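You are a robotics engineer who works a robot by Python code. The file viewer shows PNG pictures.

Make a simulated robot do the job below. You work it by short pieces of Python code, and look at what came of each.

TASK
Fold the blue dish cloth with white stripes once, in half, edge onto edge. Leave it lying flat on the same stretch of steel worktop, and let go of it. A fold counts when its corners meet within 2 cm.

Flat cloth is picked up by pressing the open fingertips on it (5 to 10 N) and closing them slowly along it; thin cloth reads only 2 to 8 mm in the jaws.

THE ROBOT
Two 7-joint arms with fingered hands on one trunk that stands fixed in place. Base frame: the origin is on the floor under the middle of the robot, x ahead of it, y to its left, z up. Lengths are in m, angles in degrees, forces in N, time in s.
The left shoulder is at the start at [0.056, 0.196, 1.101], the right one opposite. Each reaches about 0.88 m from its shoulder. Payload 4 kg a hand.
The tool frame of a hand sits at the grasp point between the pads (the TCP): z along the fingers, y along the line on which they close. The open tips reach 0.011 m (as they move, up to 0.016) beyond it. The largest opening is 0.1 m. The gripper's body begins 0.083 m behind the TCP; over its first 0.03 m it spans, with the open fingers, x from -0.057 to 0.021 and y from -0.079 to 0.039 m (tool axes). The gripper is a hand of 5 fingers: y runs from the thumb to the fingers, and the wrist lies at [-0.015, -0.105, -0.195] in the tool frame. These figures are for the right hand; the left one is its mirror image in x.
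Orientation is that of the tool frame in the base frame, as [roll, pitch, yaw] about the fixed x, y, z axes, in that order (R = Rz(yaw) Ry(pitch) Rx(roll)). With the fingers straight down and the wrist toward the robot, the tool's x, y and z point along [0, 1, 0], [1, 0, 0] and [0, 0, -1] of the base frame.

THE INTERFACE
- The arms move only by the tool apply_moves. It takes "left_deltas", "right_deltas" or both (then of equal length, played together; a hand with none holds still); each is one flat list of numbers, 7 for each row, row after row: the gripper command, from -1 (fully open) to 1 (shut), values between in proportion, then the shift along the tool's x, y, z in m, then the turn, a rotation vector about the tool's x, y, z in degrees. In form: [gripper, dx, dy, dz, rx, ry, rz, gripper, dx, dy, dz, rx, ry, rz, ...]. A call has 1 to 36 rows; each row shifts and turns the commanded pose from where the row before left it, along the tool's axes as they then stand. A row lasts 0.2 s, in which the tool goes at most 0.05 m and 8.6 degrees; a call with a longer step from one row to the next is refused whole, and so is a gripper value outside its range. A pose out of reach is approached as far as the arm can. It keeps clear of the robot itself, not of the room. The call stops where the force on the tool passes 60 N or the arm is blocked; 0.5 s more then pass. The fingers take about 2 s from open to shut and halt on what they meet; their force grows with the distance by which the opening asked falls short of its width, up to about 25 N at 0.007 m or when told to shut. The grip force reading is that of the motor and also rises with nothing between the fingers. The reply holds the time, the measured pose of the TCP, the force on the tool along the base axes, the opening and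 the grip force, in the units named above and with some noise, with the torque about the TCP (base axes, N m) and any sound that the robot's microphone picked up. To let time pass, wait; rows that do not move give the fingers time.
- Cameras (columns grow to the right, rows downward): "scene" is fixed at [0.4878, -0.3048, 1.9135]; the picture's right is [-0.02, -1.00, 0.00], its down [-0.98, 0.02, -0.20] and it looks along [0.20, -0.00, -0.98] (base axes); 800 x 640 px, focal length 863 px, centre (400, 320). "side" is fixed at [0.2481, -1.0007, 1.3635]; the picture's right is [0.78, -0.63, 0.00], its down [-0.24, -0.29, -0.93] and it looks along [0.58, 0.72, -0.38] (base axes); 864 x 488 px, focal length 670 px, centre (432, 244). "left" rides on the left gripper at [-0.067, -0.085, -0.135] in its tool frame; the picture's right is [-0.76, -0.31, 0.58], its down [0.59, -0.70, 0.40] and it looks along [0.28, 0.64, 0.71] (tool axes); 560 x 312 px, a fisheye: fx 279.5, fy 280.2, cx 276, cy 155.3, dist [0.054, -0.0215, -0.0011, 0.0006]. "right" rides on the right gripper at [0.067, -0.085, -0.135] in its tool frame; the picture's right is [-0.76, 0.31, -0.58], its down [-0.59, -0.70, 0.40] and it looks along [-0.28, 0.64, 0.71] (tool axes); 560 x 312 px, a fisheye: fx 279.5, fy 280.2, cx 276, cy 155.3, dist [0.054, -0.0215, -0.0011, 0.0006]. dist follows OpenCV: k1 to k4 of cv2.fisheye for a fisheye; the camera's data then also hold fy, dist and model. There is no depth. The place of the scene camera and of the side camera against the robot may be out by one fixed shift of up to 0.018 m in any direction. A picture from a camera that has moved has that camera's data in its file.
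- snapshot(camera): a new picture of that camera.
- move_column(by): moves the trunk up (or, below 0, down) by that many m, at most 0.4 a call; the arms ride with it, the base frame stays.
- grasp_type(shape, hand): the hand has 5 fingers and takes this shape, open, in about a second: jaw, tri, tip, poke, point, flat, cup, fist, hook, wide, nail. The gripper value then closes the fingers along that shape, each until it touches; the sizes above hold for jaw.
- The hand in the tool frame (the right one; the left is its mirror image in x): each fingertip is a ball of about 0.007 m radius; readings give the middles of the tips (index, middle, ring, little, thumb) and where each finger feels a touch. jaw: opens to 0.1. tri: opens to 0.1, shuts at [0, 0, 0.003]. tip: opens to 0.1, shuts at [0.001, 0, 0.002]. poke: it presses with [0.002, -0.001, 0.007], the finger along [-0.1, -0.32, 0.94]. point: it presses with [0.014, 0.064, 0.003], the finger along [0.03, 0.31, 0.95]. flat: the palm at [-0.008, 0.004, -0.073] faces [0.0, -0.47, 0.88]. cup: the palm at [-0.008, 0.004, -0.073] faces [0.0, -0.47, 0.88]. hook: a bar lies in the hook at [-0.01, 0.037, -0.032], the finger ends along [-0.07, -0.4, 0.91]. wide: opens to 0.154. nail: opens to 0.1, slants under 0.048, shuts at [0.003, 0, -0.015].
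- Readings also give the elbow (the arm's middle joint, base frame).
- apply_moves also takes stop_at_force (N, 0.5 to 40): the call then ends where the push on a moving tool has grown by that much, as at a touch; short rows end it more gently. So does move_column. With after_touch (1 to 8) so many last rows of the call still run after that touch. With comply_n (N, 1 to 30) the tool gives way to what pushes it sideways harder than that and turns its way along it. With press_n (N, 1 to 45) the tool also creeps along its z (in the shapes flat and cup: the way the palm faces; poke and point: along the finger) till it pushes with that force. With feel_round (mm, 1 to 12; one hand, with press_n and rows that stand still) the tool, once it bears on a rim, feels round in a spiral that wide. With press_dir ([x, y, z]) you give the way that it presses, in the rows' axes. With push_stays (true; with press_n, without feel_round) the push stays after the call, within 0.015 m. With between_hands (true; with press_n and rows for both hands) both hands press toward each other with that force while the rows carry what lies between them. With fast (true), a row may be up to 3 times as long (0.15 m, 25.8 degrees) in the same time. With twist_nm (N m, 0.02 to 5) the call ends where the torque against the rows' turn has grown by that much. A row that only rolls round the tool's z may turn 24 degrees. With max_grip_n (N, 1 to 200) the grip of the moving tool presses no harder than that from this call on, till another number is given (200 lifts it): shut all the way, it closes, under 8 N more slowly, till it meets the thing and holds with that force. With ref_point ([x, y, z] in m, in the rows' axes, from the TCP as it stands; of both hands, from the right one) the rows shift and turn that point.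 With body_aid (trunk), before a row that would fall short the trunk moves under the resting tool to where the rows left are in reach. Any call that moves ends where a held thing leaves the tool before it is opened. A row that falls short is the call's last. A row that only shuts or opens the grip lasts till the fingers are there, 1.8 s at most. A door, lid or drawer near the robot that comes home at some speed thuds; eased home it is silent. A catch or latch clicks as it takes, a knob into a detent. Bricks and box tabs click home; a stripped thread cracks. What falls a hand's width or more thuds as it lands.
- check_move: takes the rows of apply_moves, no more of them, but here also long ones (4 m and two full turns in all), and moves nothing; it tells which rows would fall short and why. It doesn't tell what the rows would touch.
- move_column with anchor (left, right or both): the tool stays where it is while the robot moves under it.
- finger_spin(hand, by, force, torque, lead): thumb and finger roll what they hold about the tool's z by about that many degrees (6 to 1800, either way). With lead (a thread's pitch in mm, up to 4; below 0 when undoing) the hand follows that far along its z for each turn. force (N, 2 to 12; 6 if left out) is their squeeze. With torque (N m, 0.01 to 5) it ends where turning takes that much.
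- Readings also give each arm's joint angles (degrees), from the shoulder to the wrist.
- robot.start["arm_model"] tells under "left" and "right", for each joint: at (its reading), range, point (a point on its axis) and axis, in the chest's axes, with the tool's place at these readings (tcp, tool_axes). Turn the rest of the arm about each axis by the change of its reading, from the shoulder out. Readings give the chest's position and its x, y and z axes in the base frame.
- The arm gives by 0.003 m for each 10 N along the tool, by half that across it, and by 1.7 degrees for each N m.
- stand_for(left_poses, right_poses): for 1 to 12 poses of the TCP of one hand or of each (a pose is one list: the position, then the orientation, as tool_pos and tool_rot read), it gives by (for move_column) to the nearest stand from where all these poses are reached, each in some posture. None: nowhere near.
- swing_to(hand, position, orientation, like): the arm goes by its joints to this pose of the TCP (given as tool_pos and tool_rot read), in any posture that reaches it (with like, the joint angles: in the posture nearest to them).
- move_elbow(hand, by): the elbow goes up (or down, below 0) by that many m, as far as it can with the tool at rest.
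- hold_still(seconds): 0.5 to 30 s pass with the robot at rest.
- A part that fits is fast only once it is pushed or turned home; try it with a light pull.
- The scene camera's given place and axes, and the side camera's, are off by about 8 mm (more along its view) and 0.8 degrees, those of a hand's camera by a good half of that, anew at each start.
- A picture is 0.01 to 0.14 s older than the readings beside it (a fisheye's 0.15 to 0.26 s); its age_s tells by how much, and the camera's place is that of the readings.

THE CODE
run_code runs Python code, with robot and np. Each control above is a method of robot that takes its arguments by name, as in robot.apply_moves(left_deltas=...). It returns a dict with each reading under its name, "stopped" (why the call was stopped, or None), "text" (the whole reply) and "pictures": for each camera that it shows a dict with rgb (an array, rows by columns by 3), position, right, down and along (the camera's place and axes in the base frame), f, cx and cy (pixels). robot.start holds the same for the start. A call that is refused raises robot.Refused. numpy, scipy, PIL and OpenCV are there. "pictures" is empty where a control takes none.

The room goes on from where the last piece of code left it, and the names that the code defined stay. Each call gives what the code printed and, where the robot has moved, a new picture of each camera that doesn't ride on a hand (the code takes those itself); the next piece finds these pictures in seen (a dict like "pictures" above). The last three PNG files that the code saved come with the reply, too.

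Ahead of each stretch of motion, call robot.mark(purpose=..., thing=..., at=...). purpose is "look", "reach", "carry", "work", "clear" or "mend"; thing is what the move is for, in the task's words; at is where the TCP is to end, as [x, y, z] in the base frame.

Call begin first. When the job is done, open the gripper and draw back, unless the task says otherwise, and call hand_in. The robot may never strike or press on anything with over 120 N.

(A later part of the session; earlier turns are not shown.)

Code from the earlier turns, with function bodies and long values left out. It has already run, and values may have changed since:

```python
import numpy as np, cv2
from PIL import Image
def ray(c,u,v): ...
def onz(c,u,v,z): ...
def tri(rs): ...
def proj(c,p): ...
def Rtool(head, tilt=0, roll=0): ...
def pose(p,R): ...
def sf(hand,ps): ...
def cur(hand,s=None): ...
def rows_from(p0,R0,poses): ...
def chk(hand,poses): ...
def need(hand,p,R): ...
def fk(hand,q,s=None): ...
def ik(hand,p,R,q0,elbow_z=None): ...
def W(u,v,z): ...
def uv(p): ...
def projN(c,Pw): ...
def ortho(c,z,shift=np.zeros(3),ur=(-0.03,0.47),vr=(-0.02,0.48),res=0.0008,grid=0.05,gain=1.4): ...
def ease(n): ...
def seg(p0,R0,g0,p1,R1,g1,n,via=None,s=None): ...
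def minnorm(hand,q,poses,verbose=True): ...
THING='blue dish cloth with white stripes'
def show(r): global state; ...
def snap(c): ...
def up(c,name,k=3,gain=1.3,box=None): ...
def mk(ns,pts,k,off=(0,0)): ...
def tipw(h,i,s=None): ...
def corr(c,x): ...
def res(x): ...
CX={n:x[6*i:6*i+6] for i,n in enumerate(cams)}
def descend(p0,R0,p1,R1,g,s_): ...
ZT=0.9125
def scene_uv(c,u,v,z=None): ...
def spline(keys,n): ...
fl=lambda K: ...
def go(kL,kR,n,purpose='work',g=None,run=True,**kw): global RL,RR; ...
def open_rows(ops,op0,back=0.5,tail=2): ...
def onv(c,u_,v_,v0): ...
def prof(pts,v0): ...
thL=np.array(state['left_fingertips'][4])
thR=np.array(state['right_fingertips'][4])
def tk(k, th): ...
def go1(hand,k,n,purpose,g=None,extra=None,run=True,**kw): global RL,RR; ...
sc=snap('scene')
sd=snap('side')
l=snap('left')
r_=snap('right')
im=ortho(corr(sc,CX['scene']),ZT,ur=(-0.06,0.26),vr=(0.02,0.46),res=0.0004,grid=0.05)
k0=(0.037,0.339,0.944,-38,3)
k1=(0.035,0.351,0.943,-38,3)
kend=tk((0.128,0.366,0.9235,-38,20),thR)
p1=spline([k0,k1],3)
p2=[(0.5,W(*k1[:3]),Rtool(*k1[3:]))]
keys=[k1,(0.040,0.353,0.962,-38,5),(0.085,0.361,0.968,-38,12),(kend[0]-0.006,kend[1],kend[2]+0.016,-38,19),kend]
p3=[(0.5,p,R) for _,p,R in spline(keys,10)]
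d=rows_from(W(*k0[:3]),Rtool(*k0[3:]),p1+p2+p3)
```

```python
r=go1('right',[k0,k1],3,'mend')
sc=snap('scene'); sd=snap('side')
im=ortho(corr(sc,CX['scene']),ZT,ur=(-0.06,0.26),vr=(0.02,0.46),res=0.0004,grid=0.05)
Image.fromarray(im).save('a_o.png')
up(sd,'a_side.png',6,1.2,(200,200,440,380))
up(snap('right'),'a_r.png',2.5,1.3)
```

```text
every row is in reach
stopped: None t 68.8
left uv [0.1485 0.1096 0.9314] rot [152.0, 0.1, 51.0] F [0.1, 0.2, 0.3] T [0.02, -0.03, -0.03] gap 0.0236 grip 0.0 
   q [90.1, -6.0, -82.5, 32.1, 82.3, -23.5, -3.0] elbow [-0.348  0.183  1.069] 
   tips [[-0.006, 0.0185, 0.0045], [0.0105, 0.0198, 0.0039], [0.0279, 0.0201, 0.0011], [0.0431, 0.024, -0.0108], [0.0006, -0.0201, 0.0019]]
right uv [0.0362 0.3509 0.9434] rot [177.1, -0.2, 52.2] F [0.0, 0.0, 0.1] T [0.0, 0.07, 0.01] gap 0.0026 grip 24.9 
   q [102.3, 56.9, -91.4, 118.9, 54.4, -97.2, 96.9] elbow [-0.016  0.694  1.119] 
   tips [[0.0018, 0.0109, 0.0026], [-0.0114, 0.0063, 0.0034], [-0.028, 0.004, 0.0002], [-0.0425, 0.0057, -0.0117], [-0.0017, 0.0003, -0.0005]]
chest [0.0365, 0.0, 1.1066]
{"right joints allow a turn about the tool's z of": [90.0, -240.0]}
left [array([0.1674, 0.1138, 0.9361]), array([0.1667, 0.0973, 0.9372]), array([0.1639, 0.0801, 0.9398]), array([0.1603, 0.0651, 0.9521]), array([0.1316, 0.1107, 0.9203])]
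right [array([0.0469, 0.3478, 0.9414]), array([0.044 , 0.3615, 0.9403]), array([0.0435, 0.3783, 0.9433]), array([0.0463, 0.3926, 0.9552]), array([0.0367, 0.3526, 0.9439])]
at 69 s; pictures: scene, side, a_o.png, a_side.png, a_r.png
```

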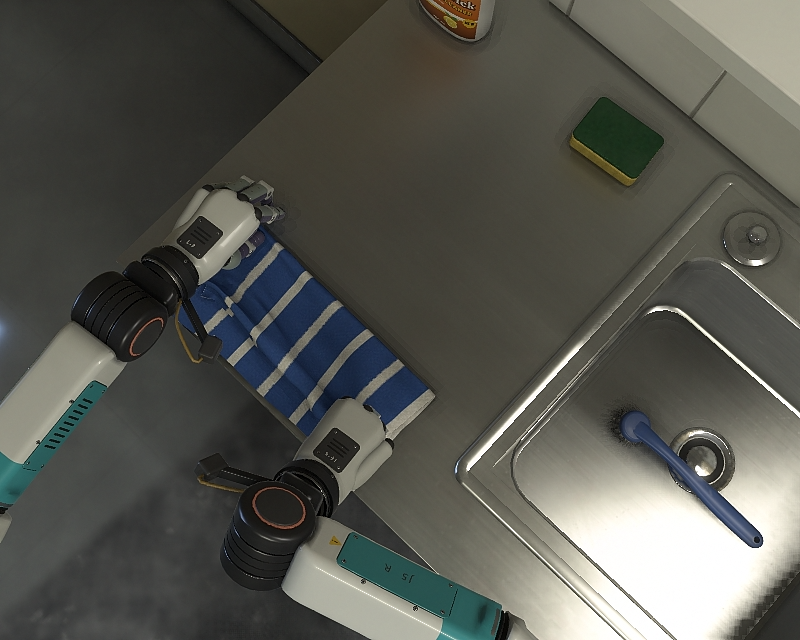

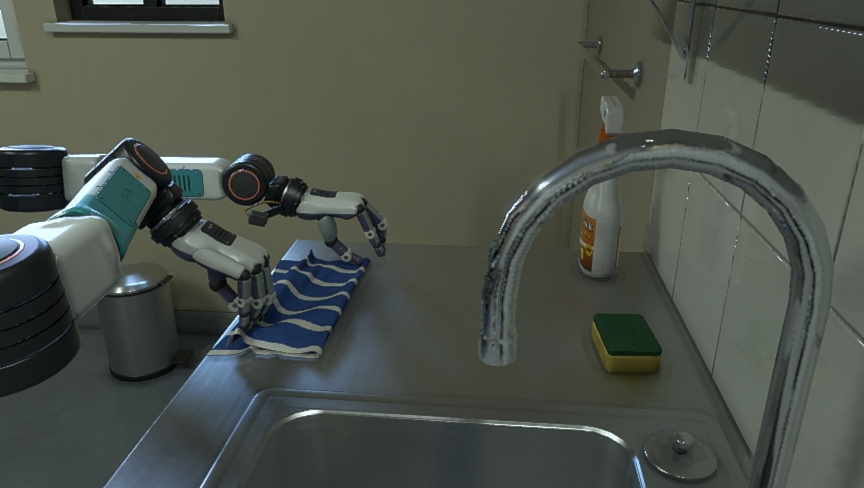

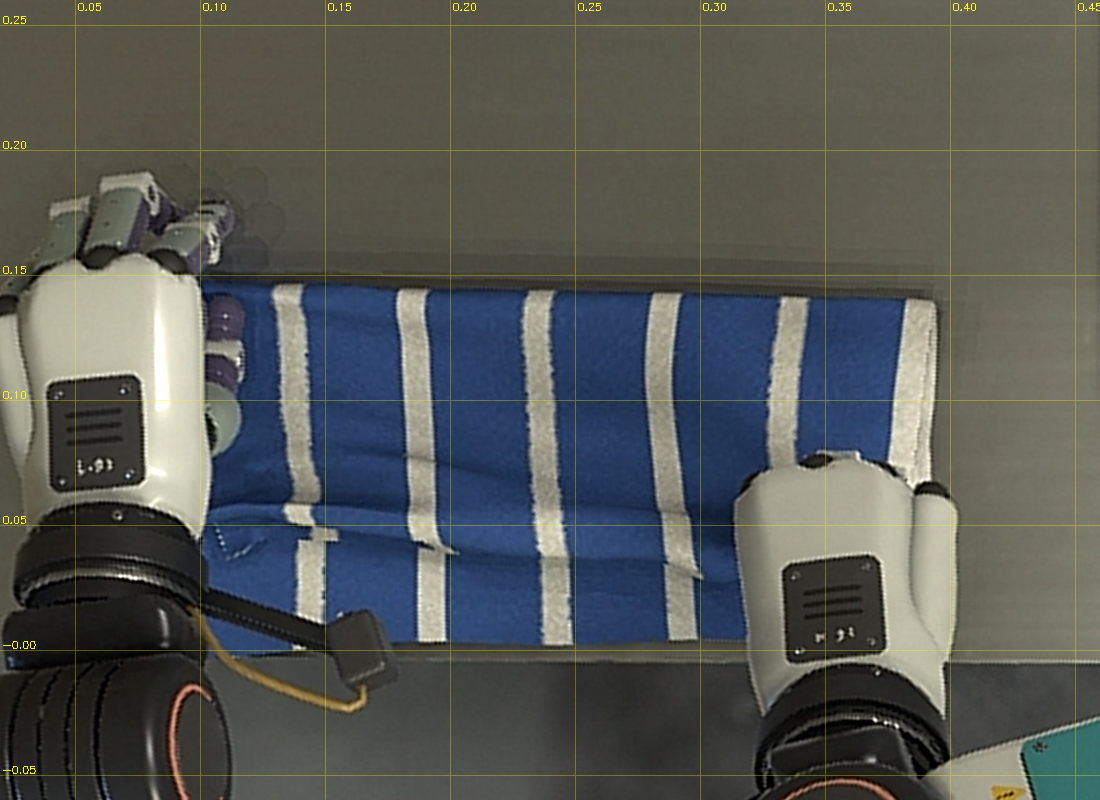

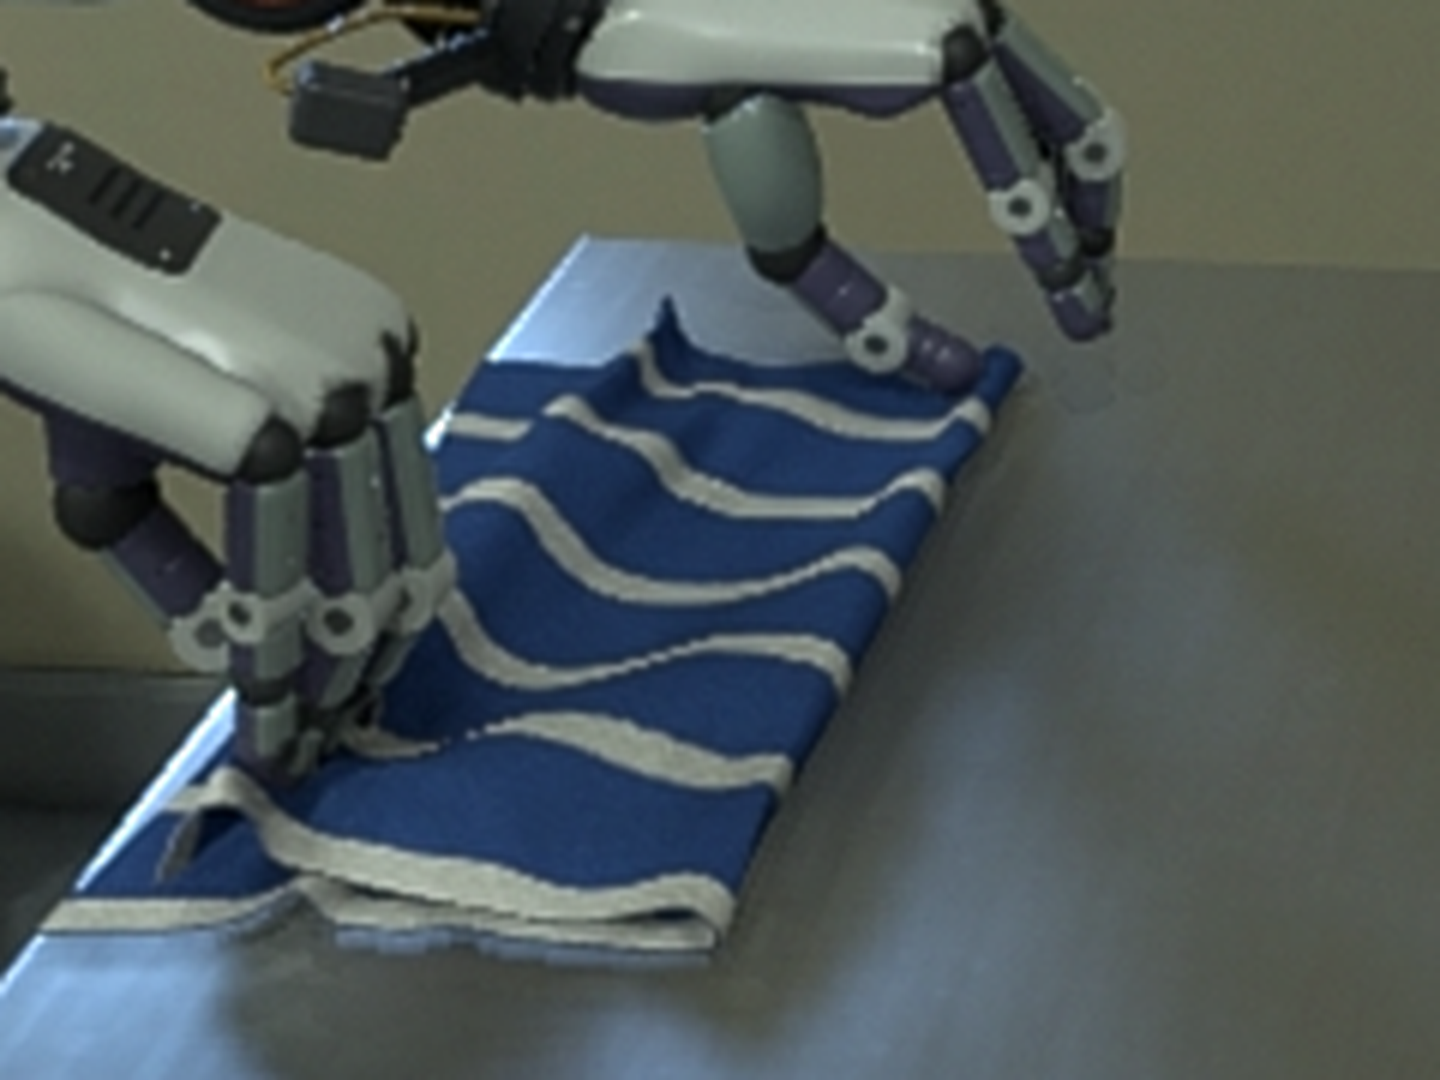

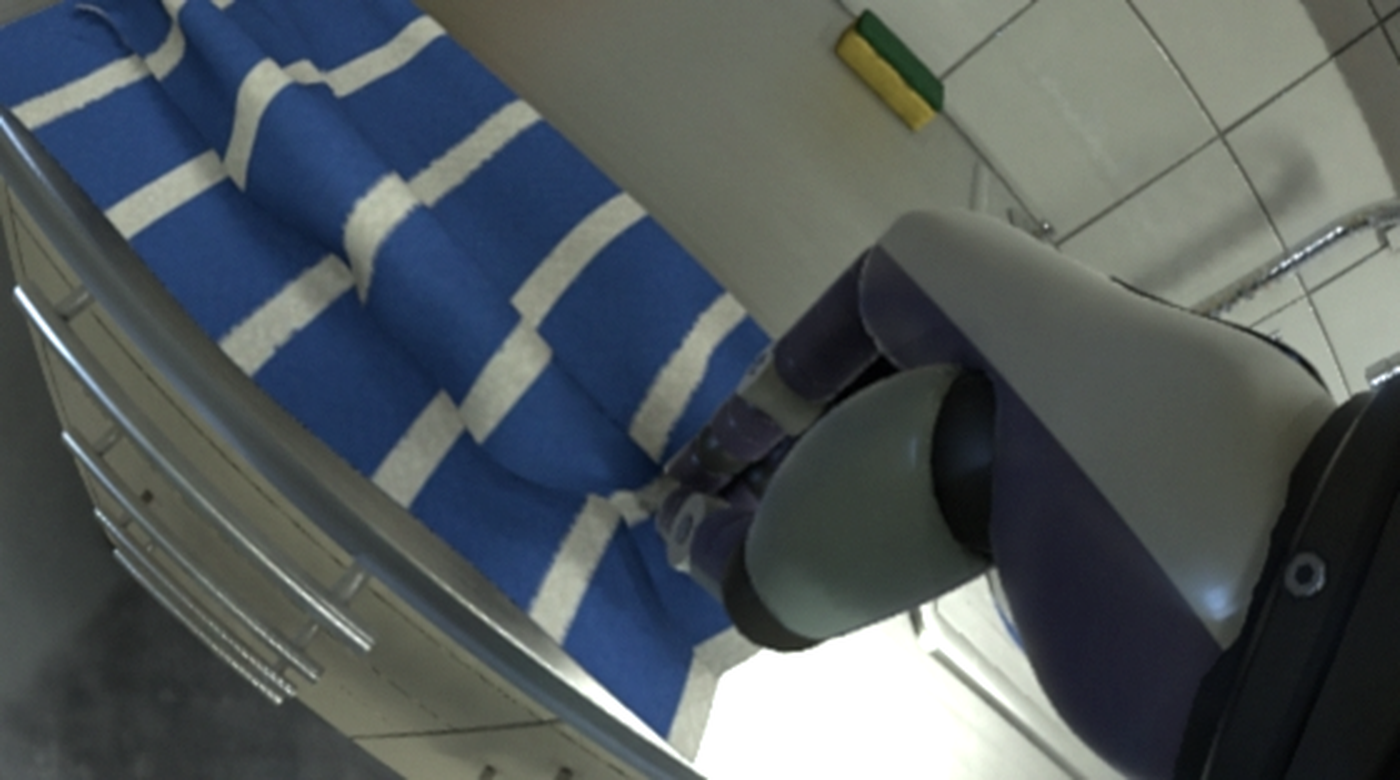

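```python
kend=tk((0.127,0.371,0.9225,-38,20),thR)
p2=[(0.5,W(*k1[:3]),Rtool(*k1[3:]))]
keys=[k1,(0.040,0.353,0.963,-38,5),(0.085,0.363,0.969,-38,12),(kend[0]-0.005,kend[1],kend[2]+0.017,-38,19),kend]
p3=[(0.5,p,R) for _,p,R in spline(keys,10)]
d=rows_from(W(*k1[:3]),Rtool(*k1[3:]),p2+p3)
t=robot.check_move(right_deltas=d)['text']; print(t)
if 'every row is in reach' in t:
    robot.mark(purpose='mend',thing=THING,at=[float(x) for x in p3[-1][1]])
    r=robot.apply_moves(right_deltas=d); show(r); RR=p3[-1][2]
    for h in ['left','right']: print(h,[uv(tipw(h,i)).round(4) for i in range(5)])
def look(side_box=(200,200,440,380),k=6,hands=('right',)):
    global sc,sd
    sc=snap('scene'); sd=snap('side')
    im=ortho(corr(sc,CX['scene']),ZT,ur=(-0.06,0.30),vr=(0.0,0.46),res=0.0004,grid=0.05)
    Image.fromarray(im).save('a_o.png')
    up(sd,'a_side.png',k,1.2,side_box)
    if hands:
        ims=[np.clip(snap(h)['rgb']*1.3,0,255).astype(np.uint8) for h in hands]
        im=Image.fromarray(np.vstack(ims)); kk=2.5 if len(hands)==1 else 2
        im.resize((int(im.width*kk),int(im.height*kk)),Image.LANCZOS).save('a_h.png')
look(hands=('left','right'))
```

```text
every row is in reach
right fingertips at the last pose, as now bent (base frame): [[0.62, -0.356, 0.934], [0.607, -0.364, 0.932], [0.595, -0.375, 0.934], [0.584, -0.385, 0.946], [0.609, -0.351, 0.933]]
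stopped: None t 72.4
left uv [0.1488 0.1095 0.9314] rot [152.0, 0.1, 51.0] F [-0.8, 0.4, 0.7] T [-0.02, 0.01, -0.03] gap 0.023 grip 0.0 
   q [90.0, -6.3, -82.3, 31.5, 82.6, -23.5, -3.7] elbow [-0.345  0.183  1.068] 
   tips [[-0.006, 0.0185, 0.0045], [0.0105, 0.0198, 0.0039], [0.0279, 0.0201, 0.0011], [0.0431, 0.024, -0.0108], [0.0002, -0.0196, 0.0031]]
right uv [0.1461 0.3668 0.9333] rot [160.1, 0.2, 52.1] F [-0.3, 0.3, -0.2] T [-0.03, 0.01, -0.03] gap 0.0255 grip 0.0 
   q [99.8, 61.4, -97.6, 111.9, 32.2, -85.9, 93.3] elbow [-0.022  0.719  1.113] 
   tips [[0.007, 0.0203, 0.0036], [-0.0104, 0.0203, 0.0045], [-0.0275, 0.0194, -0.0004], [-0.0423, 0.0222, -0.011], [0.0003, -0.0203, 0.0026]]
chest [0.0365, -0.0001, 1.1082]
{"right joints allow a turn about the tool's z of": [90.0, -240.0]}
left [array([0.1677, 0.1136, 0.9361]), array([0.1669, 0.0971, 0.9372]), array([0.1642, 0.0799, 0.9398]), array([0.1606, 0.065 , 0.9521]), array([0.133 , 0.1109, 0.9195])]
right [array([0.1655, 0.3575, 0.9368]), array([0.1678, 0.3747, 0.936 ]), array([0.1673, 0.392 , 0.9404]), array([0.1681, 0.4067, 0.9513]), array([0.128 , 0.3687, 0.9239])]
at 72 s; pictures: scene, side, a_o.png, a_side.png, a_h.png
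```

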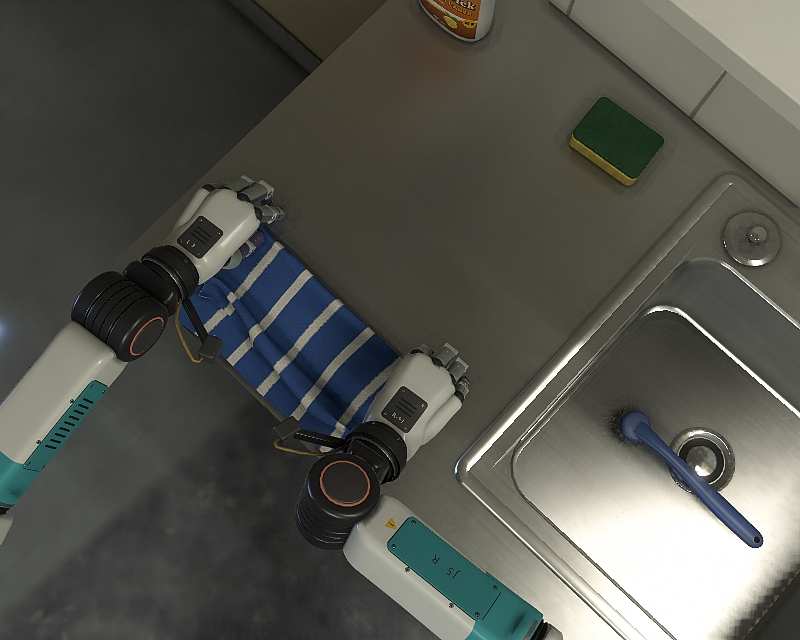

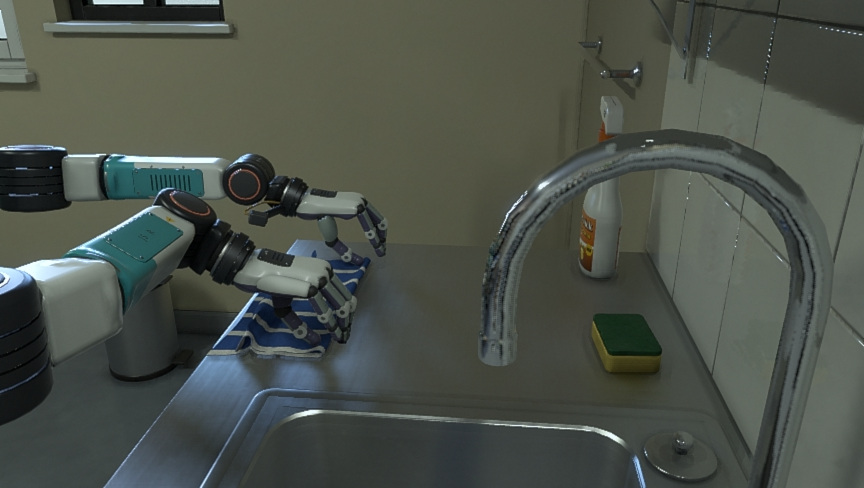

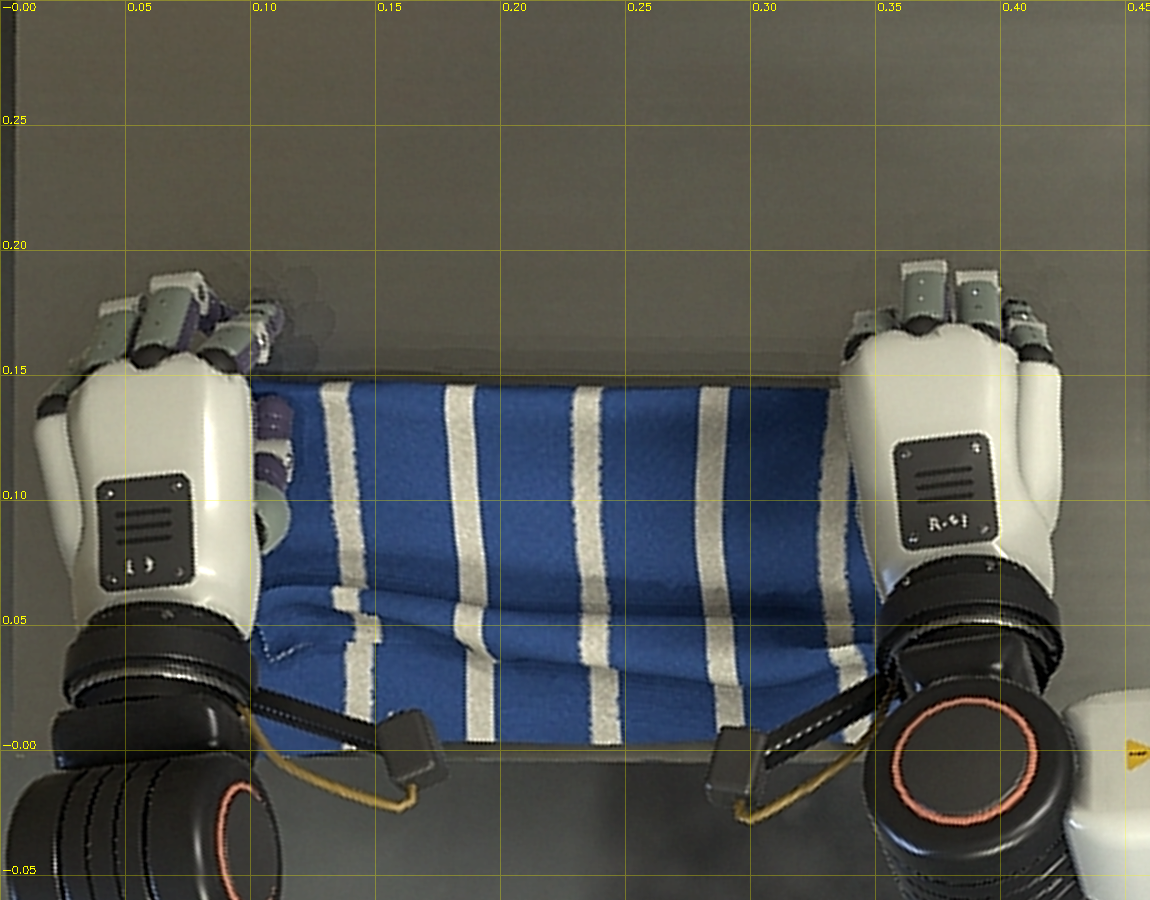

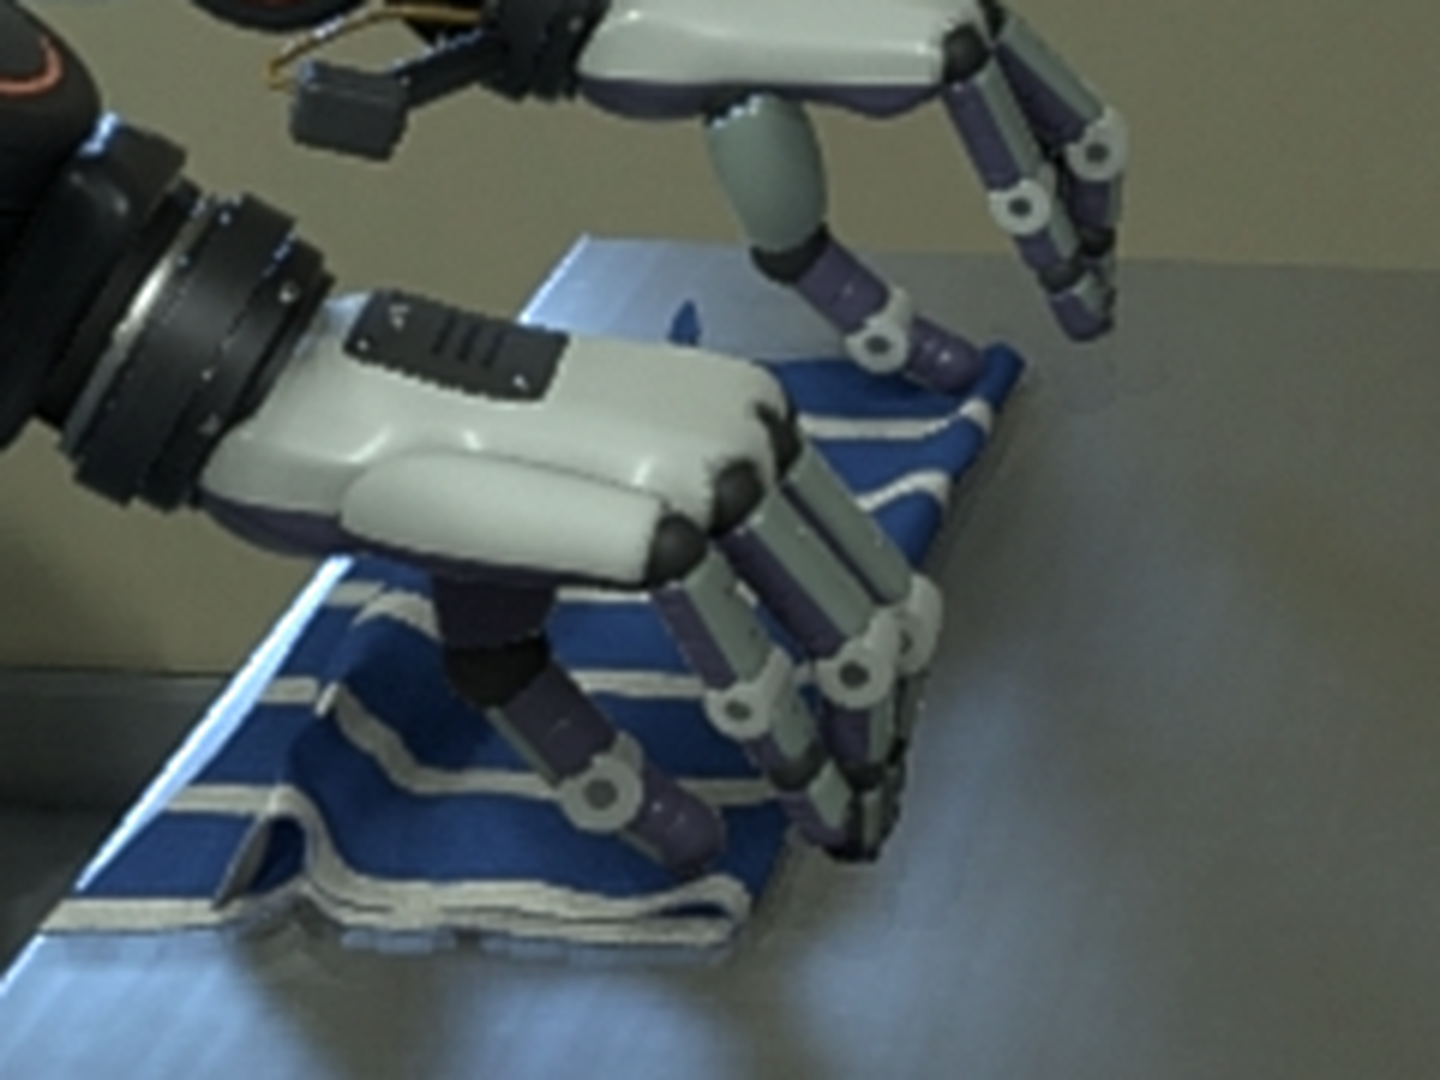

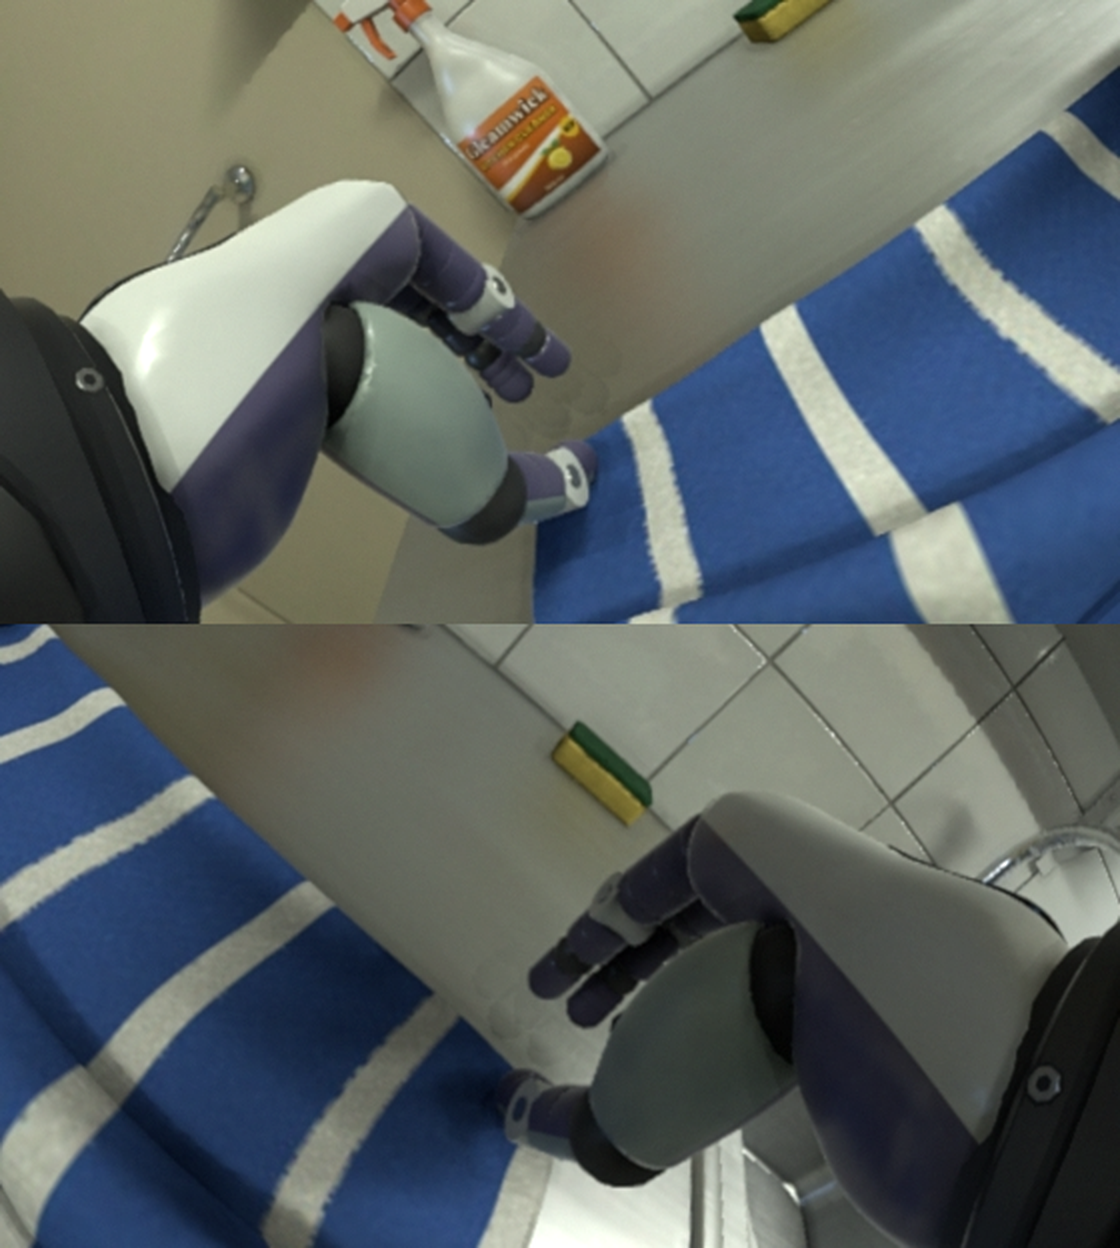

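```python
pL=uv(cur('left')[0]); pR=uv(cur('right')[0])
thL=np.array([0.0003,-0.0198,0.0028]); thR=np.array([0.0003,-0.0203,0.0026])
def both_paths(tL,tR,n):
    # thumb keys -> paths
    kL=[tk(k,thL) for k in tL]; kR=[tk(k,thR) for k in tR]
    return kL,kR,[(0.5,p,R) for _,p,R in spline(kL,n)],[(0.5,p,R) for _,p,R in spline(kR,n)]
sL=tk((0.133,0.1109,0.9195,-39,28),thL); sR=tk((0.128,0.3687,0.9239,-38,20),thR)
print(np.round(sL,4),pL,np.round(sR,4),pR)
tL=[(0.133,0.1109,0.919,-39,28),(0.070,0.1109,0.919,-39,23)]
tR=[(0.128,0.3687,0.9195,-38,20),(0.066,0.3687,0.9195,-38,18)]
kL,kR,PL,PR=both_paths(tL,tR,9)
f=lambda k:(0.5,W(*k[:3]),Rtool(*k[3:]))
PL=[f(kL[0])]*4+PL; PR=[f(kR[0])]*4+PR
dl=rows_from(W(*sL[:3]),Rtool(*sL[3:]),PL); dr=rows_from(W(*sR[:3]),Rtool(*sR[3:]),PR)
t=robot.check_move(left_deltas=dl,right_deltas=dr)['text']; print(t)
if 'every row is in reach' in t:
    robot.mark(purpose='mend',thing=THING,at=[float(x) for x in PL[-1][1]])
    r=robot.apply_moves(left_deltas=dl,right_deltas=dr,press_n=4); show(r); RL,RR=PL[-1][2],PR[-1][2]
    for h in ['left','right']: print(h,[uv(tipw(h,i)).round(4) for i in range(5)])
    look(side_box=(170,200,410,380),hands=('left','right'))
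```

```text
[  0.1491   0.1096   0.9313 -39.      28.    ] [0.14875166 0.10949079 0.9314    ] [  0.1461   0.3669   0.9333 -38.      20.    ] [0.14612929 0.36679523 0.9333    ]
every row is in reach
left fingertips at the last pose, as now bent (base frame): [[0.762, -0.141, 0.935], [0.774, -0.128, 0.935], [0.784, -0.114, 0.938], [0.792, -0.102, 0.95], [0.738, -0.114, 0.92]]
right fingertips at the last pose, as now bent (base frame): [[0.585, -0.315, 0.93], [0.575, -0.328, 0.93], [0.563, -0.341, 0.934], [0.553, -0.352, 0.945], [0.551, -0.295, 0.919]]
stopped: None t 75.7
left uv [0.0934 0.1096 0.9302] rot [156.0, 0.2, 50.9] F [1.7, -1.6, 12.8] T [0.05, 0.1, 0.0] gap 0.0235 grip 0.0 
   q [91.7, 7.7, -87.8, 56.7, 67.2, -29.3, 20.7] elbow [-0.401  0.118  1.076] 
   tips [[-0.006, 0.0185, 0.0045], [0.0105, 0.0198, 0.0039], [0.0279, 0.0201, 0.0011], [0.0431, 0.024, -0.0108], [-0.0004, -0.0195, 0.003]]
right uv [0.0862 0.3671 0.9299] rot [161.5, -0.3, 51.7] F [1.6, -0.1, 11.5] T [0.12, 0.11, -0.02] gap 0.0263 grip 0.0 
   q [98.0, 60.5, -95.9, 121.0, 33.2, -94.5, 98.9] elbow [-0.016  0.711  1.108] 
   tips [[0.007, 0.0203, 0.0036], [-0.0104, 0.0203, 0.0045], [-0.0275, 0.0194, -0.0004], [-0.0423, 0.0222, -0.011], [0.0007, -0.0199, 0.0034]]
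chest [0.0347, -0.0004, 1.1068]
{"left joints allow a turn about the tool's z of": [0.0, -90.0], "right joints allow a turn about the tool's z of": [80.0, -250.0]}
left [array([0.1126, 0.1138, 0.9336]), array([0.112 , 0.0973, 0.9347]), array([0.1094, 0.08  , 0.9373]), array([0.1067, 0.065 , 0.9497]), array([0.0769, 0.1117, 0.9195])]
right [array([0.1057, 0.3579, 0.933 ]), array([0.1079, 0.3752, 0.932 ]), array([0.1074, 0.3925, 0.9363]), array([0.1083, 0.4073, 0.9472]), array([0.0684, 0.3683, 0.9204])]
at 77 s; pictures: scene, side, a_o.png, a_side.png, a_h.png
```

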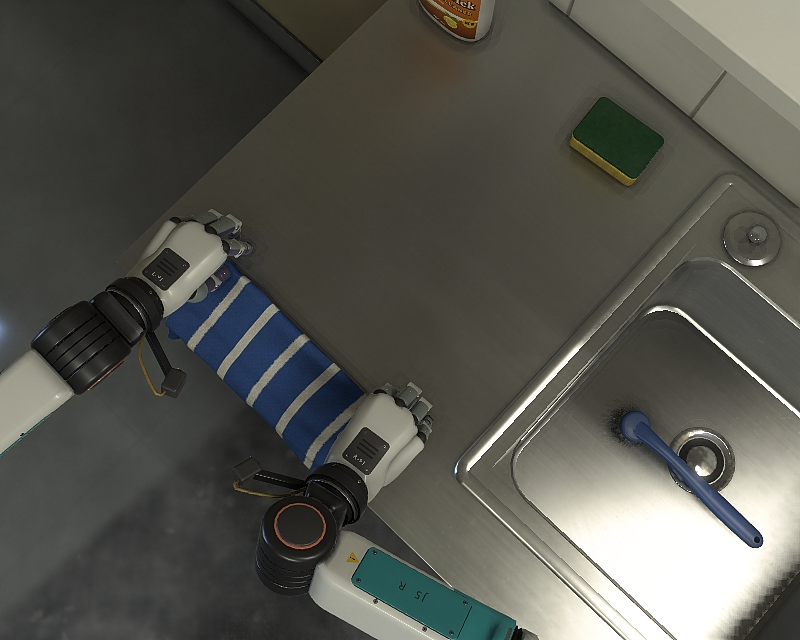

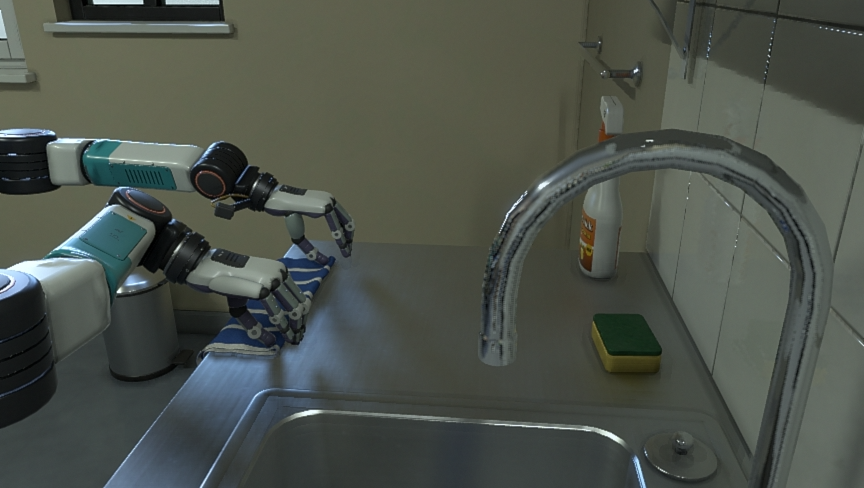

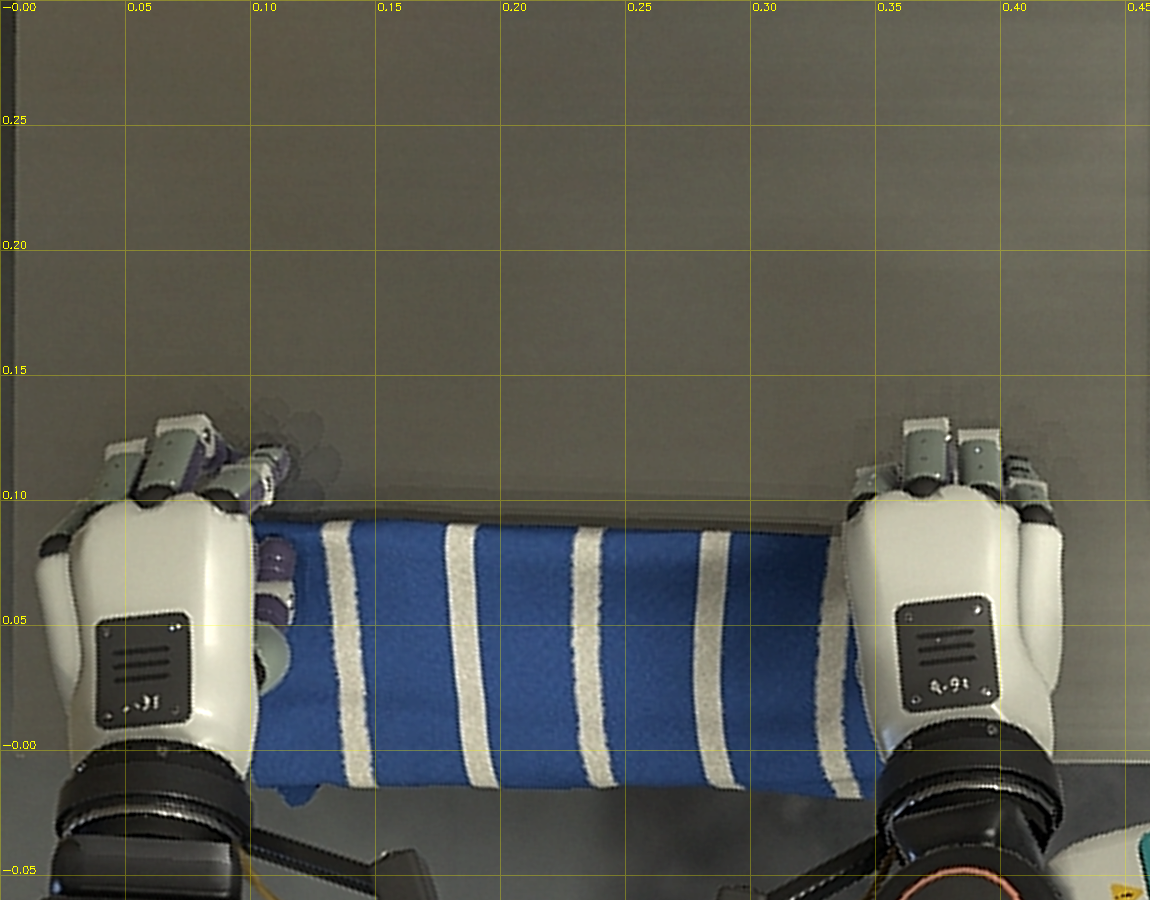

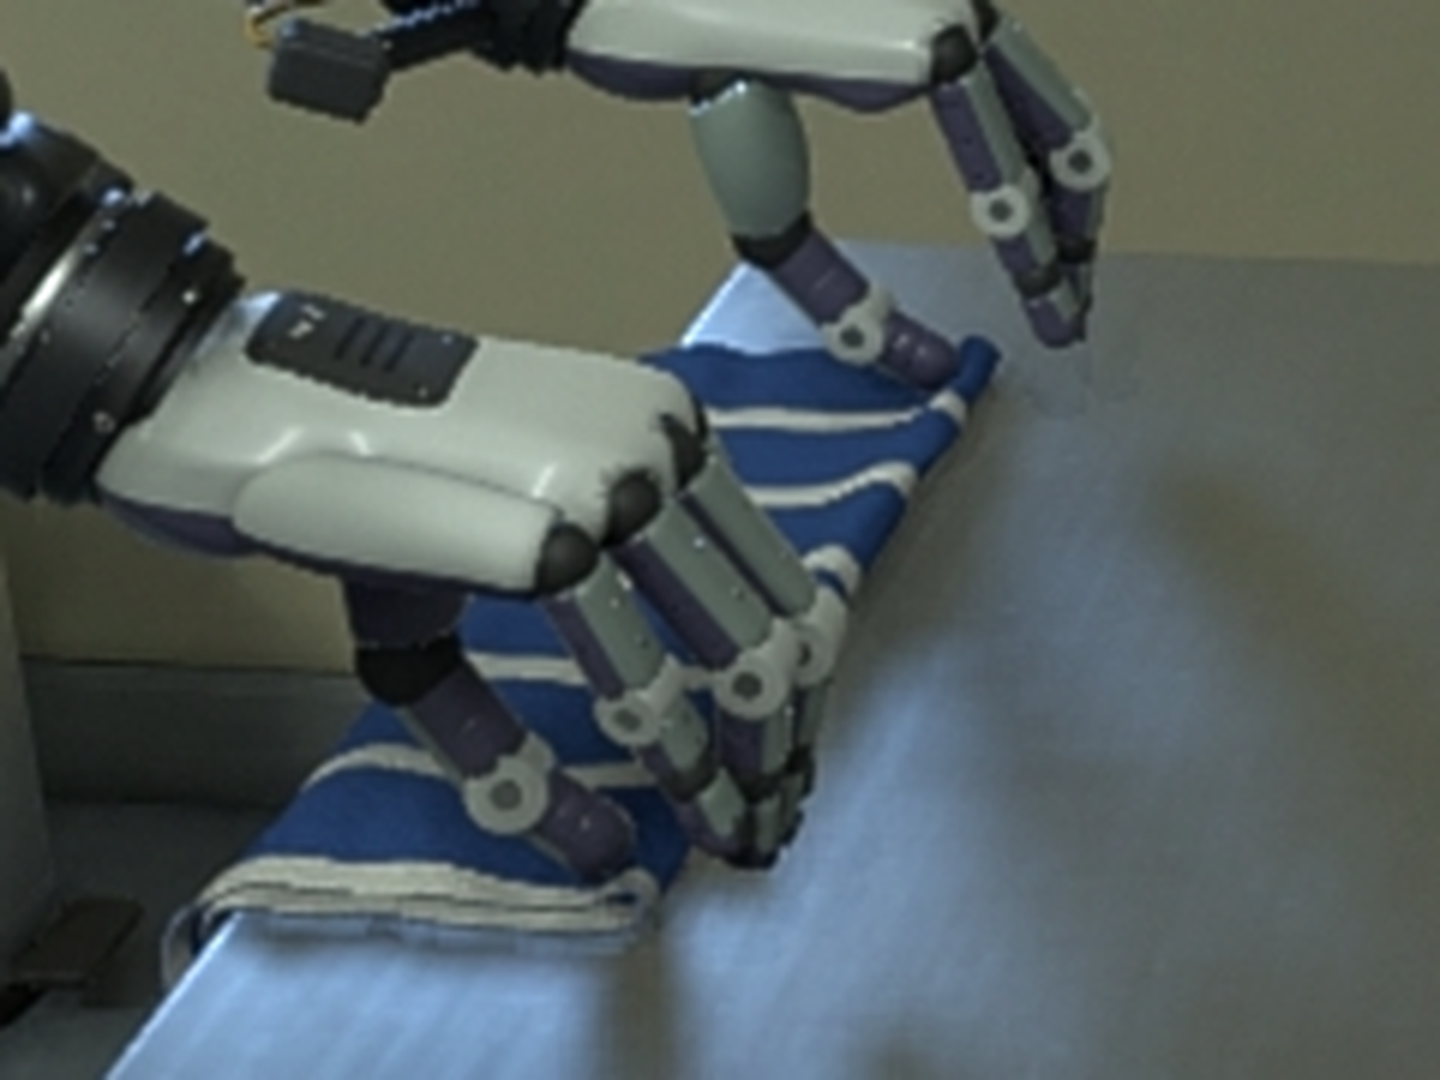

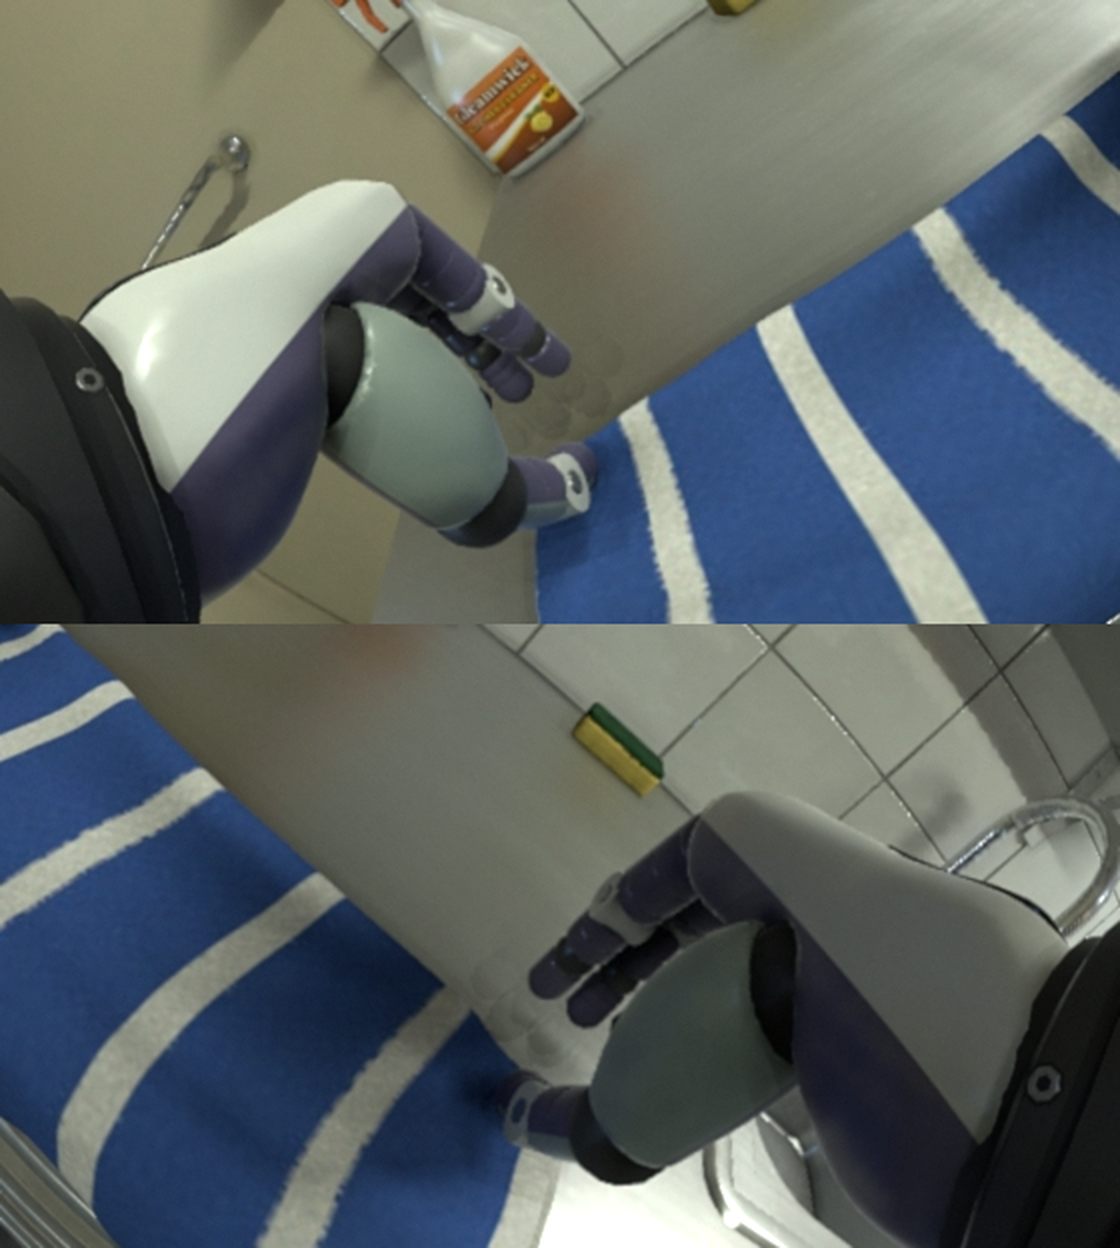

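```python
tL=[(0.0769,0.1117,0.919,-39,23),(0.033,0.1117,0.9195,-39,16)]
tR=[(0.0684,0.3683,0.9195,-38,18),(0.027,0.3683,0.9200,-38,13)]
kL,kR,PL,PR=both_paths(tL,tR,7)
dl=rows_from(W(*kL[0][:3]),Rtool(*kL[0][3:]),PL); dr=rows_from(W(*kR[0][:3]),Rtool(*kR[0][3:]),PR)
t=robot.check_move(left_deltas=dl,right_deltas=dr)['text']; print(t)
if 'every row is in reach' in t:
    robot.mark(purpose='mend',thing=THING,at=[float(x) for x in PL[-1][1]])
    r=robot.apply_moves(left_deltas=dl,right_deltas=dr,press_n=4); show(r); RL,RR=PL[-1][2],PR[-1][2]
    for h in ['left','right']: print(h,[uv(tipw(h,i)).round(4) for i in range(5)])
    look(side_box=(150,200,390,380),hands=('left','right'))
```

```text
every row is in reach
left fingertips at the last pose, as now bent (base frame): [[0.736, -0.114, 0.92], [0.748, -0.102, 0.92], [0.758, -0.088, 0.923], [0.767, -0.077, 0.935], [0.71, -0.085, 0.909]]
right fingertips at the last pose, as now bent (base frame): [[0.559, -0.287, 0.921], [0.549, -0.3, 0.921], [0.538, -0.313, 0.925], [0.528, -0.324, 0.936], [0.524, -0.267, 0.913]]
stopped: None t 78.9
left uv [0.0489 0.1108 0.9291] rot [163.3, 0.1, 51.0] F [0.7, -1.8, 8.4] T [0.08, 0.11, -0.03] gap 0.0243 grip 0.0 
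   q [93.8, 13.5, -88.2, 66.5, 68.7, -38.4, 22.9] elbow [-0.427  0.092  1.087] 
   tips [[-0.006, 0.0185, 0.0045], [0.0105, 0.0198, 0.0039], [0.0279, 0.0201, 0.0011], [0.0431, 0.024, -0.0108], [0.0, -0.0222, 0.0028]]
right uv [0.0446 0.3692 0.9278] rot [166.8, 0.1, 51.8] F [1.1, -0.7, 6.4] T [0.09, 0.07, -0.03] gap 0.025 grip 0.0 
   q [97.9, 59.3, -93.3, 125.1, 40.1, -99.2, 100.8] elbow [-0.017  0.704  1.105] 
   tips [[0.007, 0.0203, 0.0036], [-0.0104, 0.0203, 0.0045], [-0.0275, 0.0194, -0.0004], [-0.0423, 0.0222, -0.011], [-0.0003, -0.0205, 0.0025]]
chest [0.0344, -0.0005, 1.1075]
{"left joints allow a turn about the tool's z of": [50.0, -100.0], "right joints allow a turn about the tool's z of": [70.0, -260.0]}
left [array([0.0684, 0.1149, 0.9301]), array([0.0679, 0.0984, 0.931 ]), array([0.0656, 0.0811, 0.9338]), array([0.0645, 0.0659, 0.9463]), array([0.0285, 0.1128, 0.92  ])]
right [array([0.0642, 0.36  , 0.9289]), array([0.0664, 0.3772, 0.9281]), array([0.0663, 0.3945, 0.9327]), array([0.0683, 0.4091, 0.9437]), array([0.0253, 0.3717, 0.9207])]
at 80 s; pictures: scene, side, a_o.png, a_side.png, a_h.png
```

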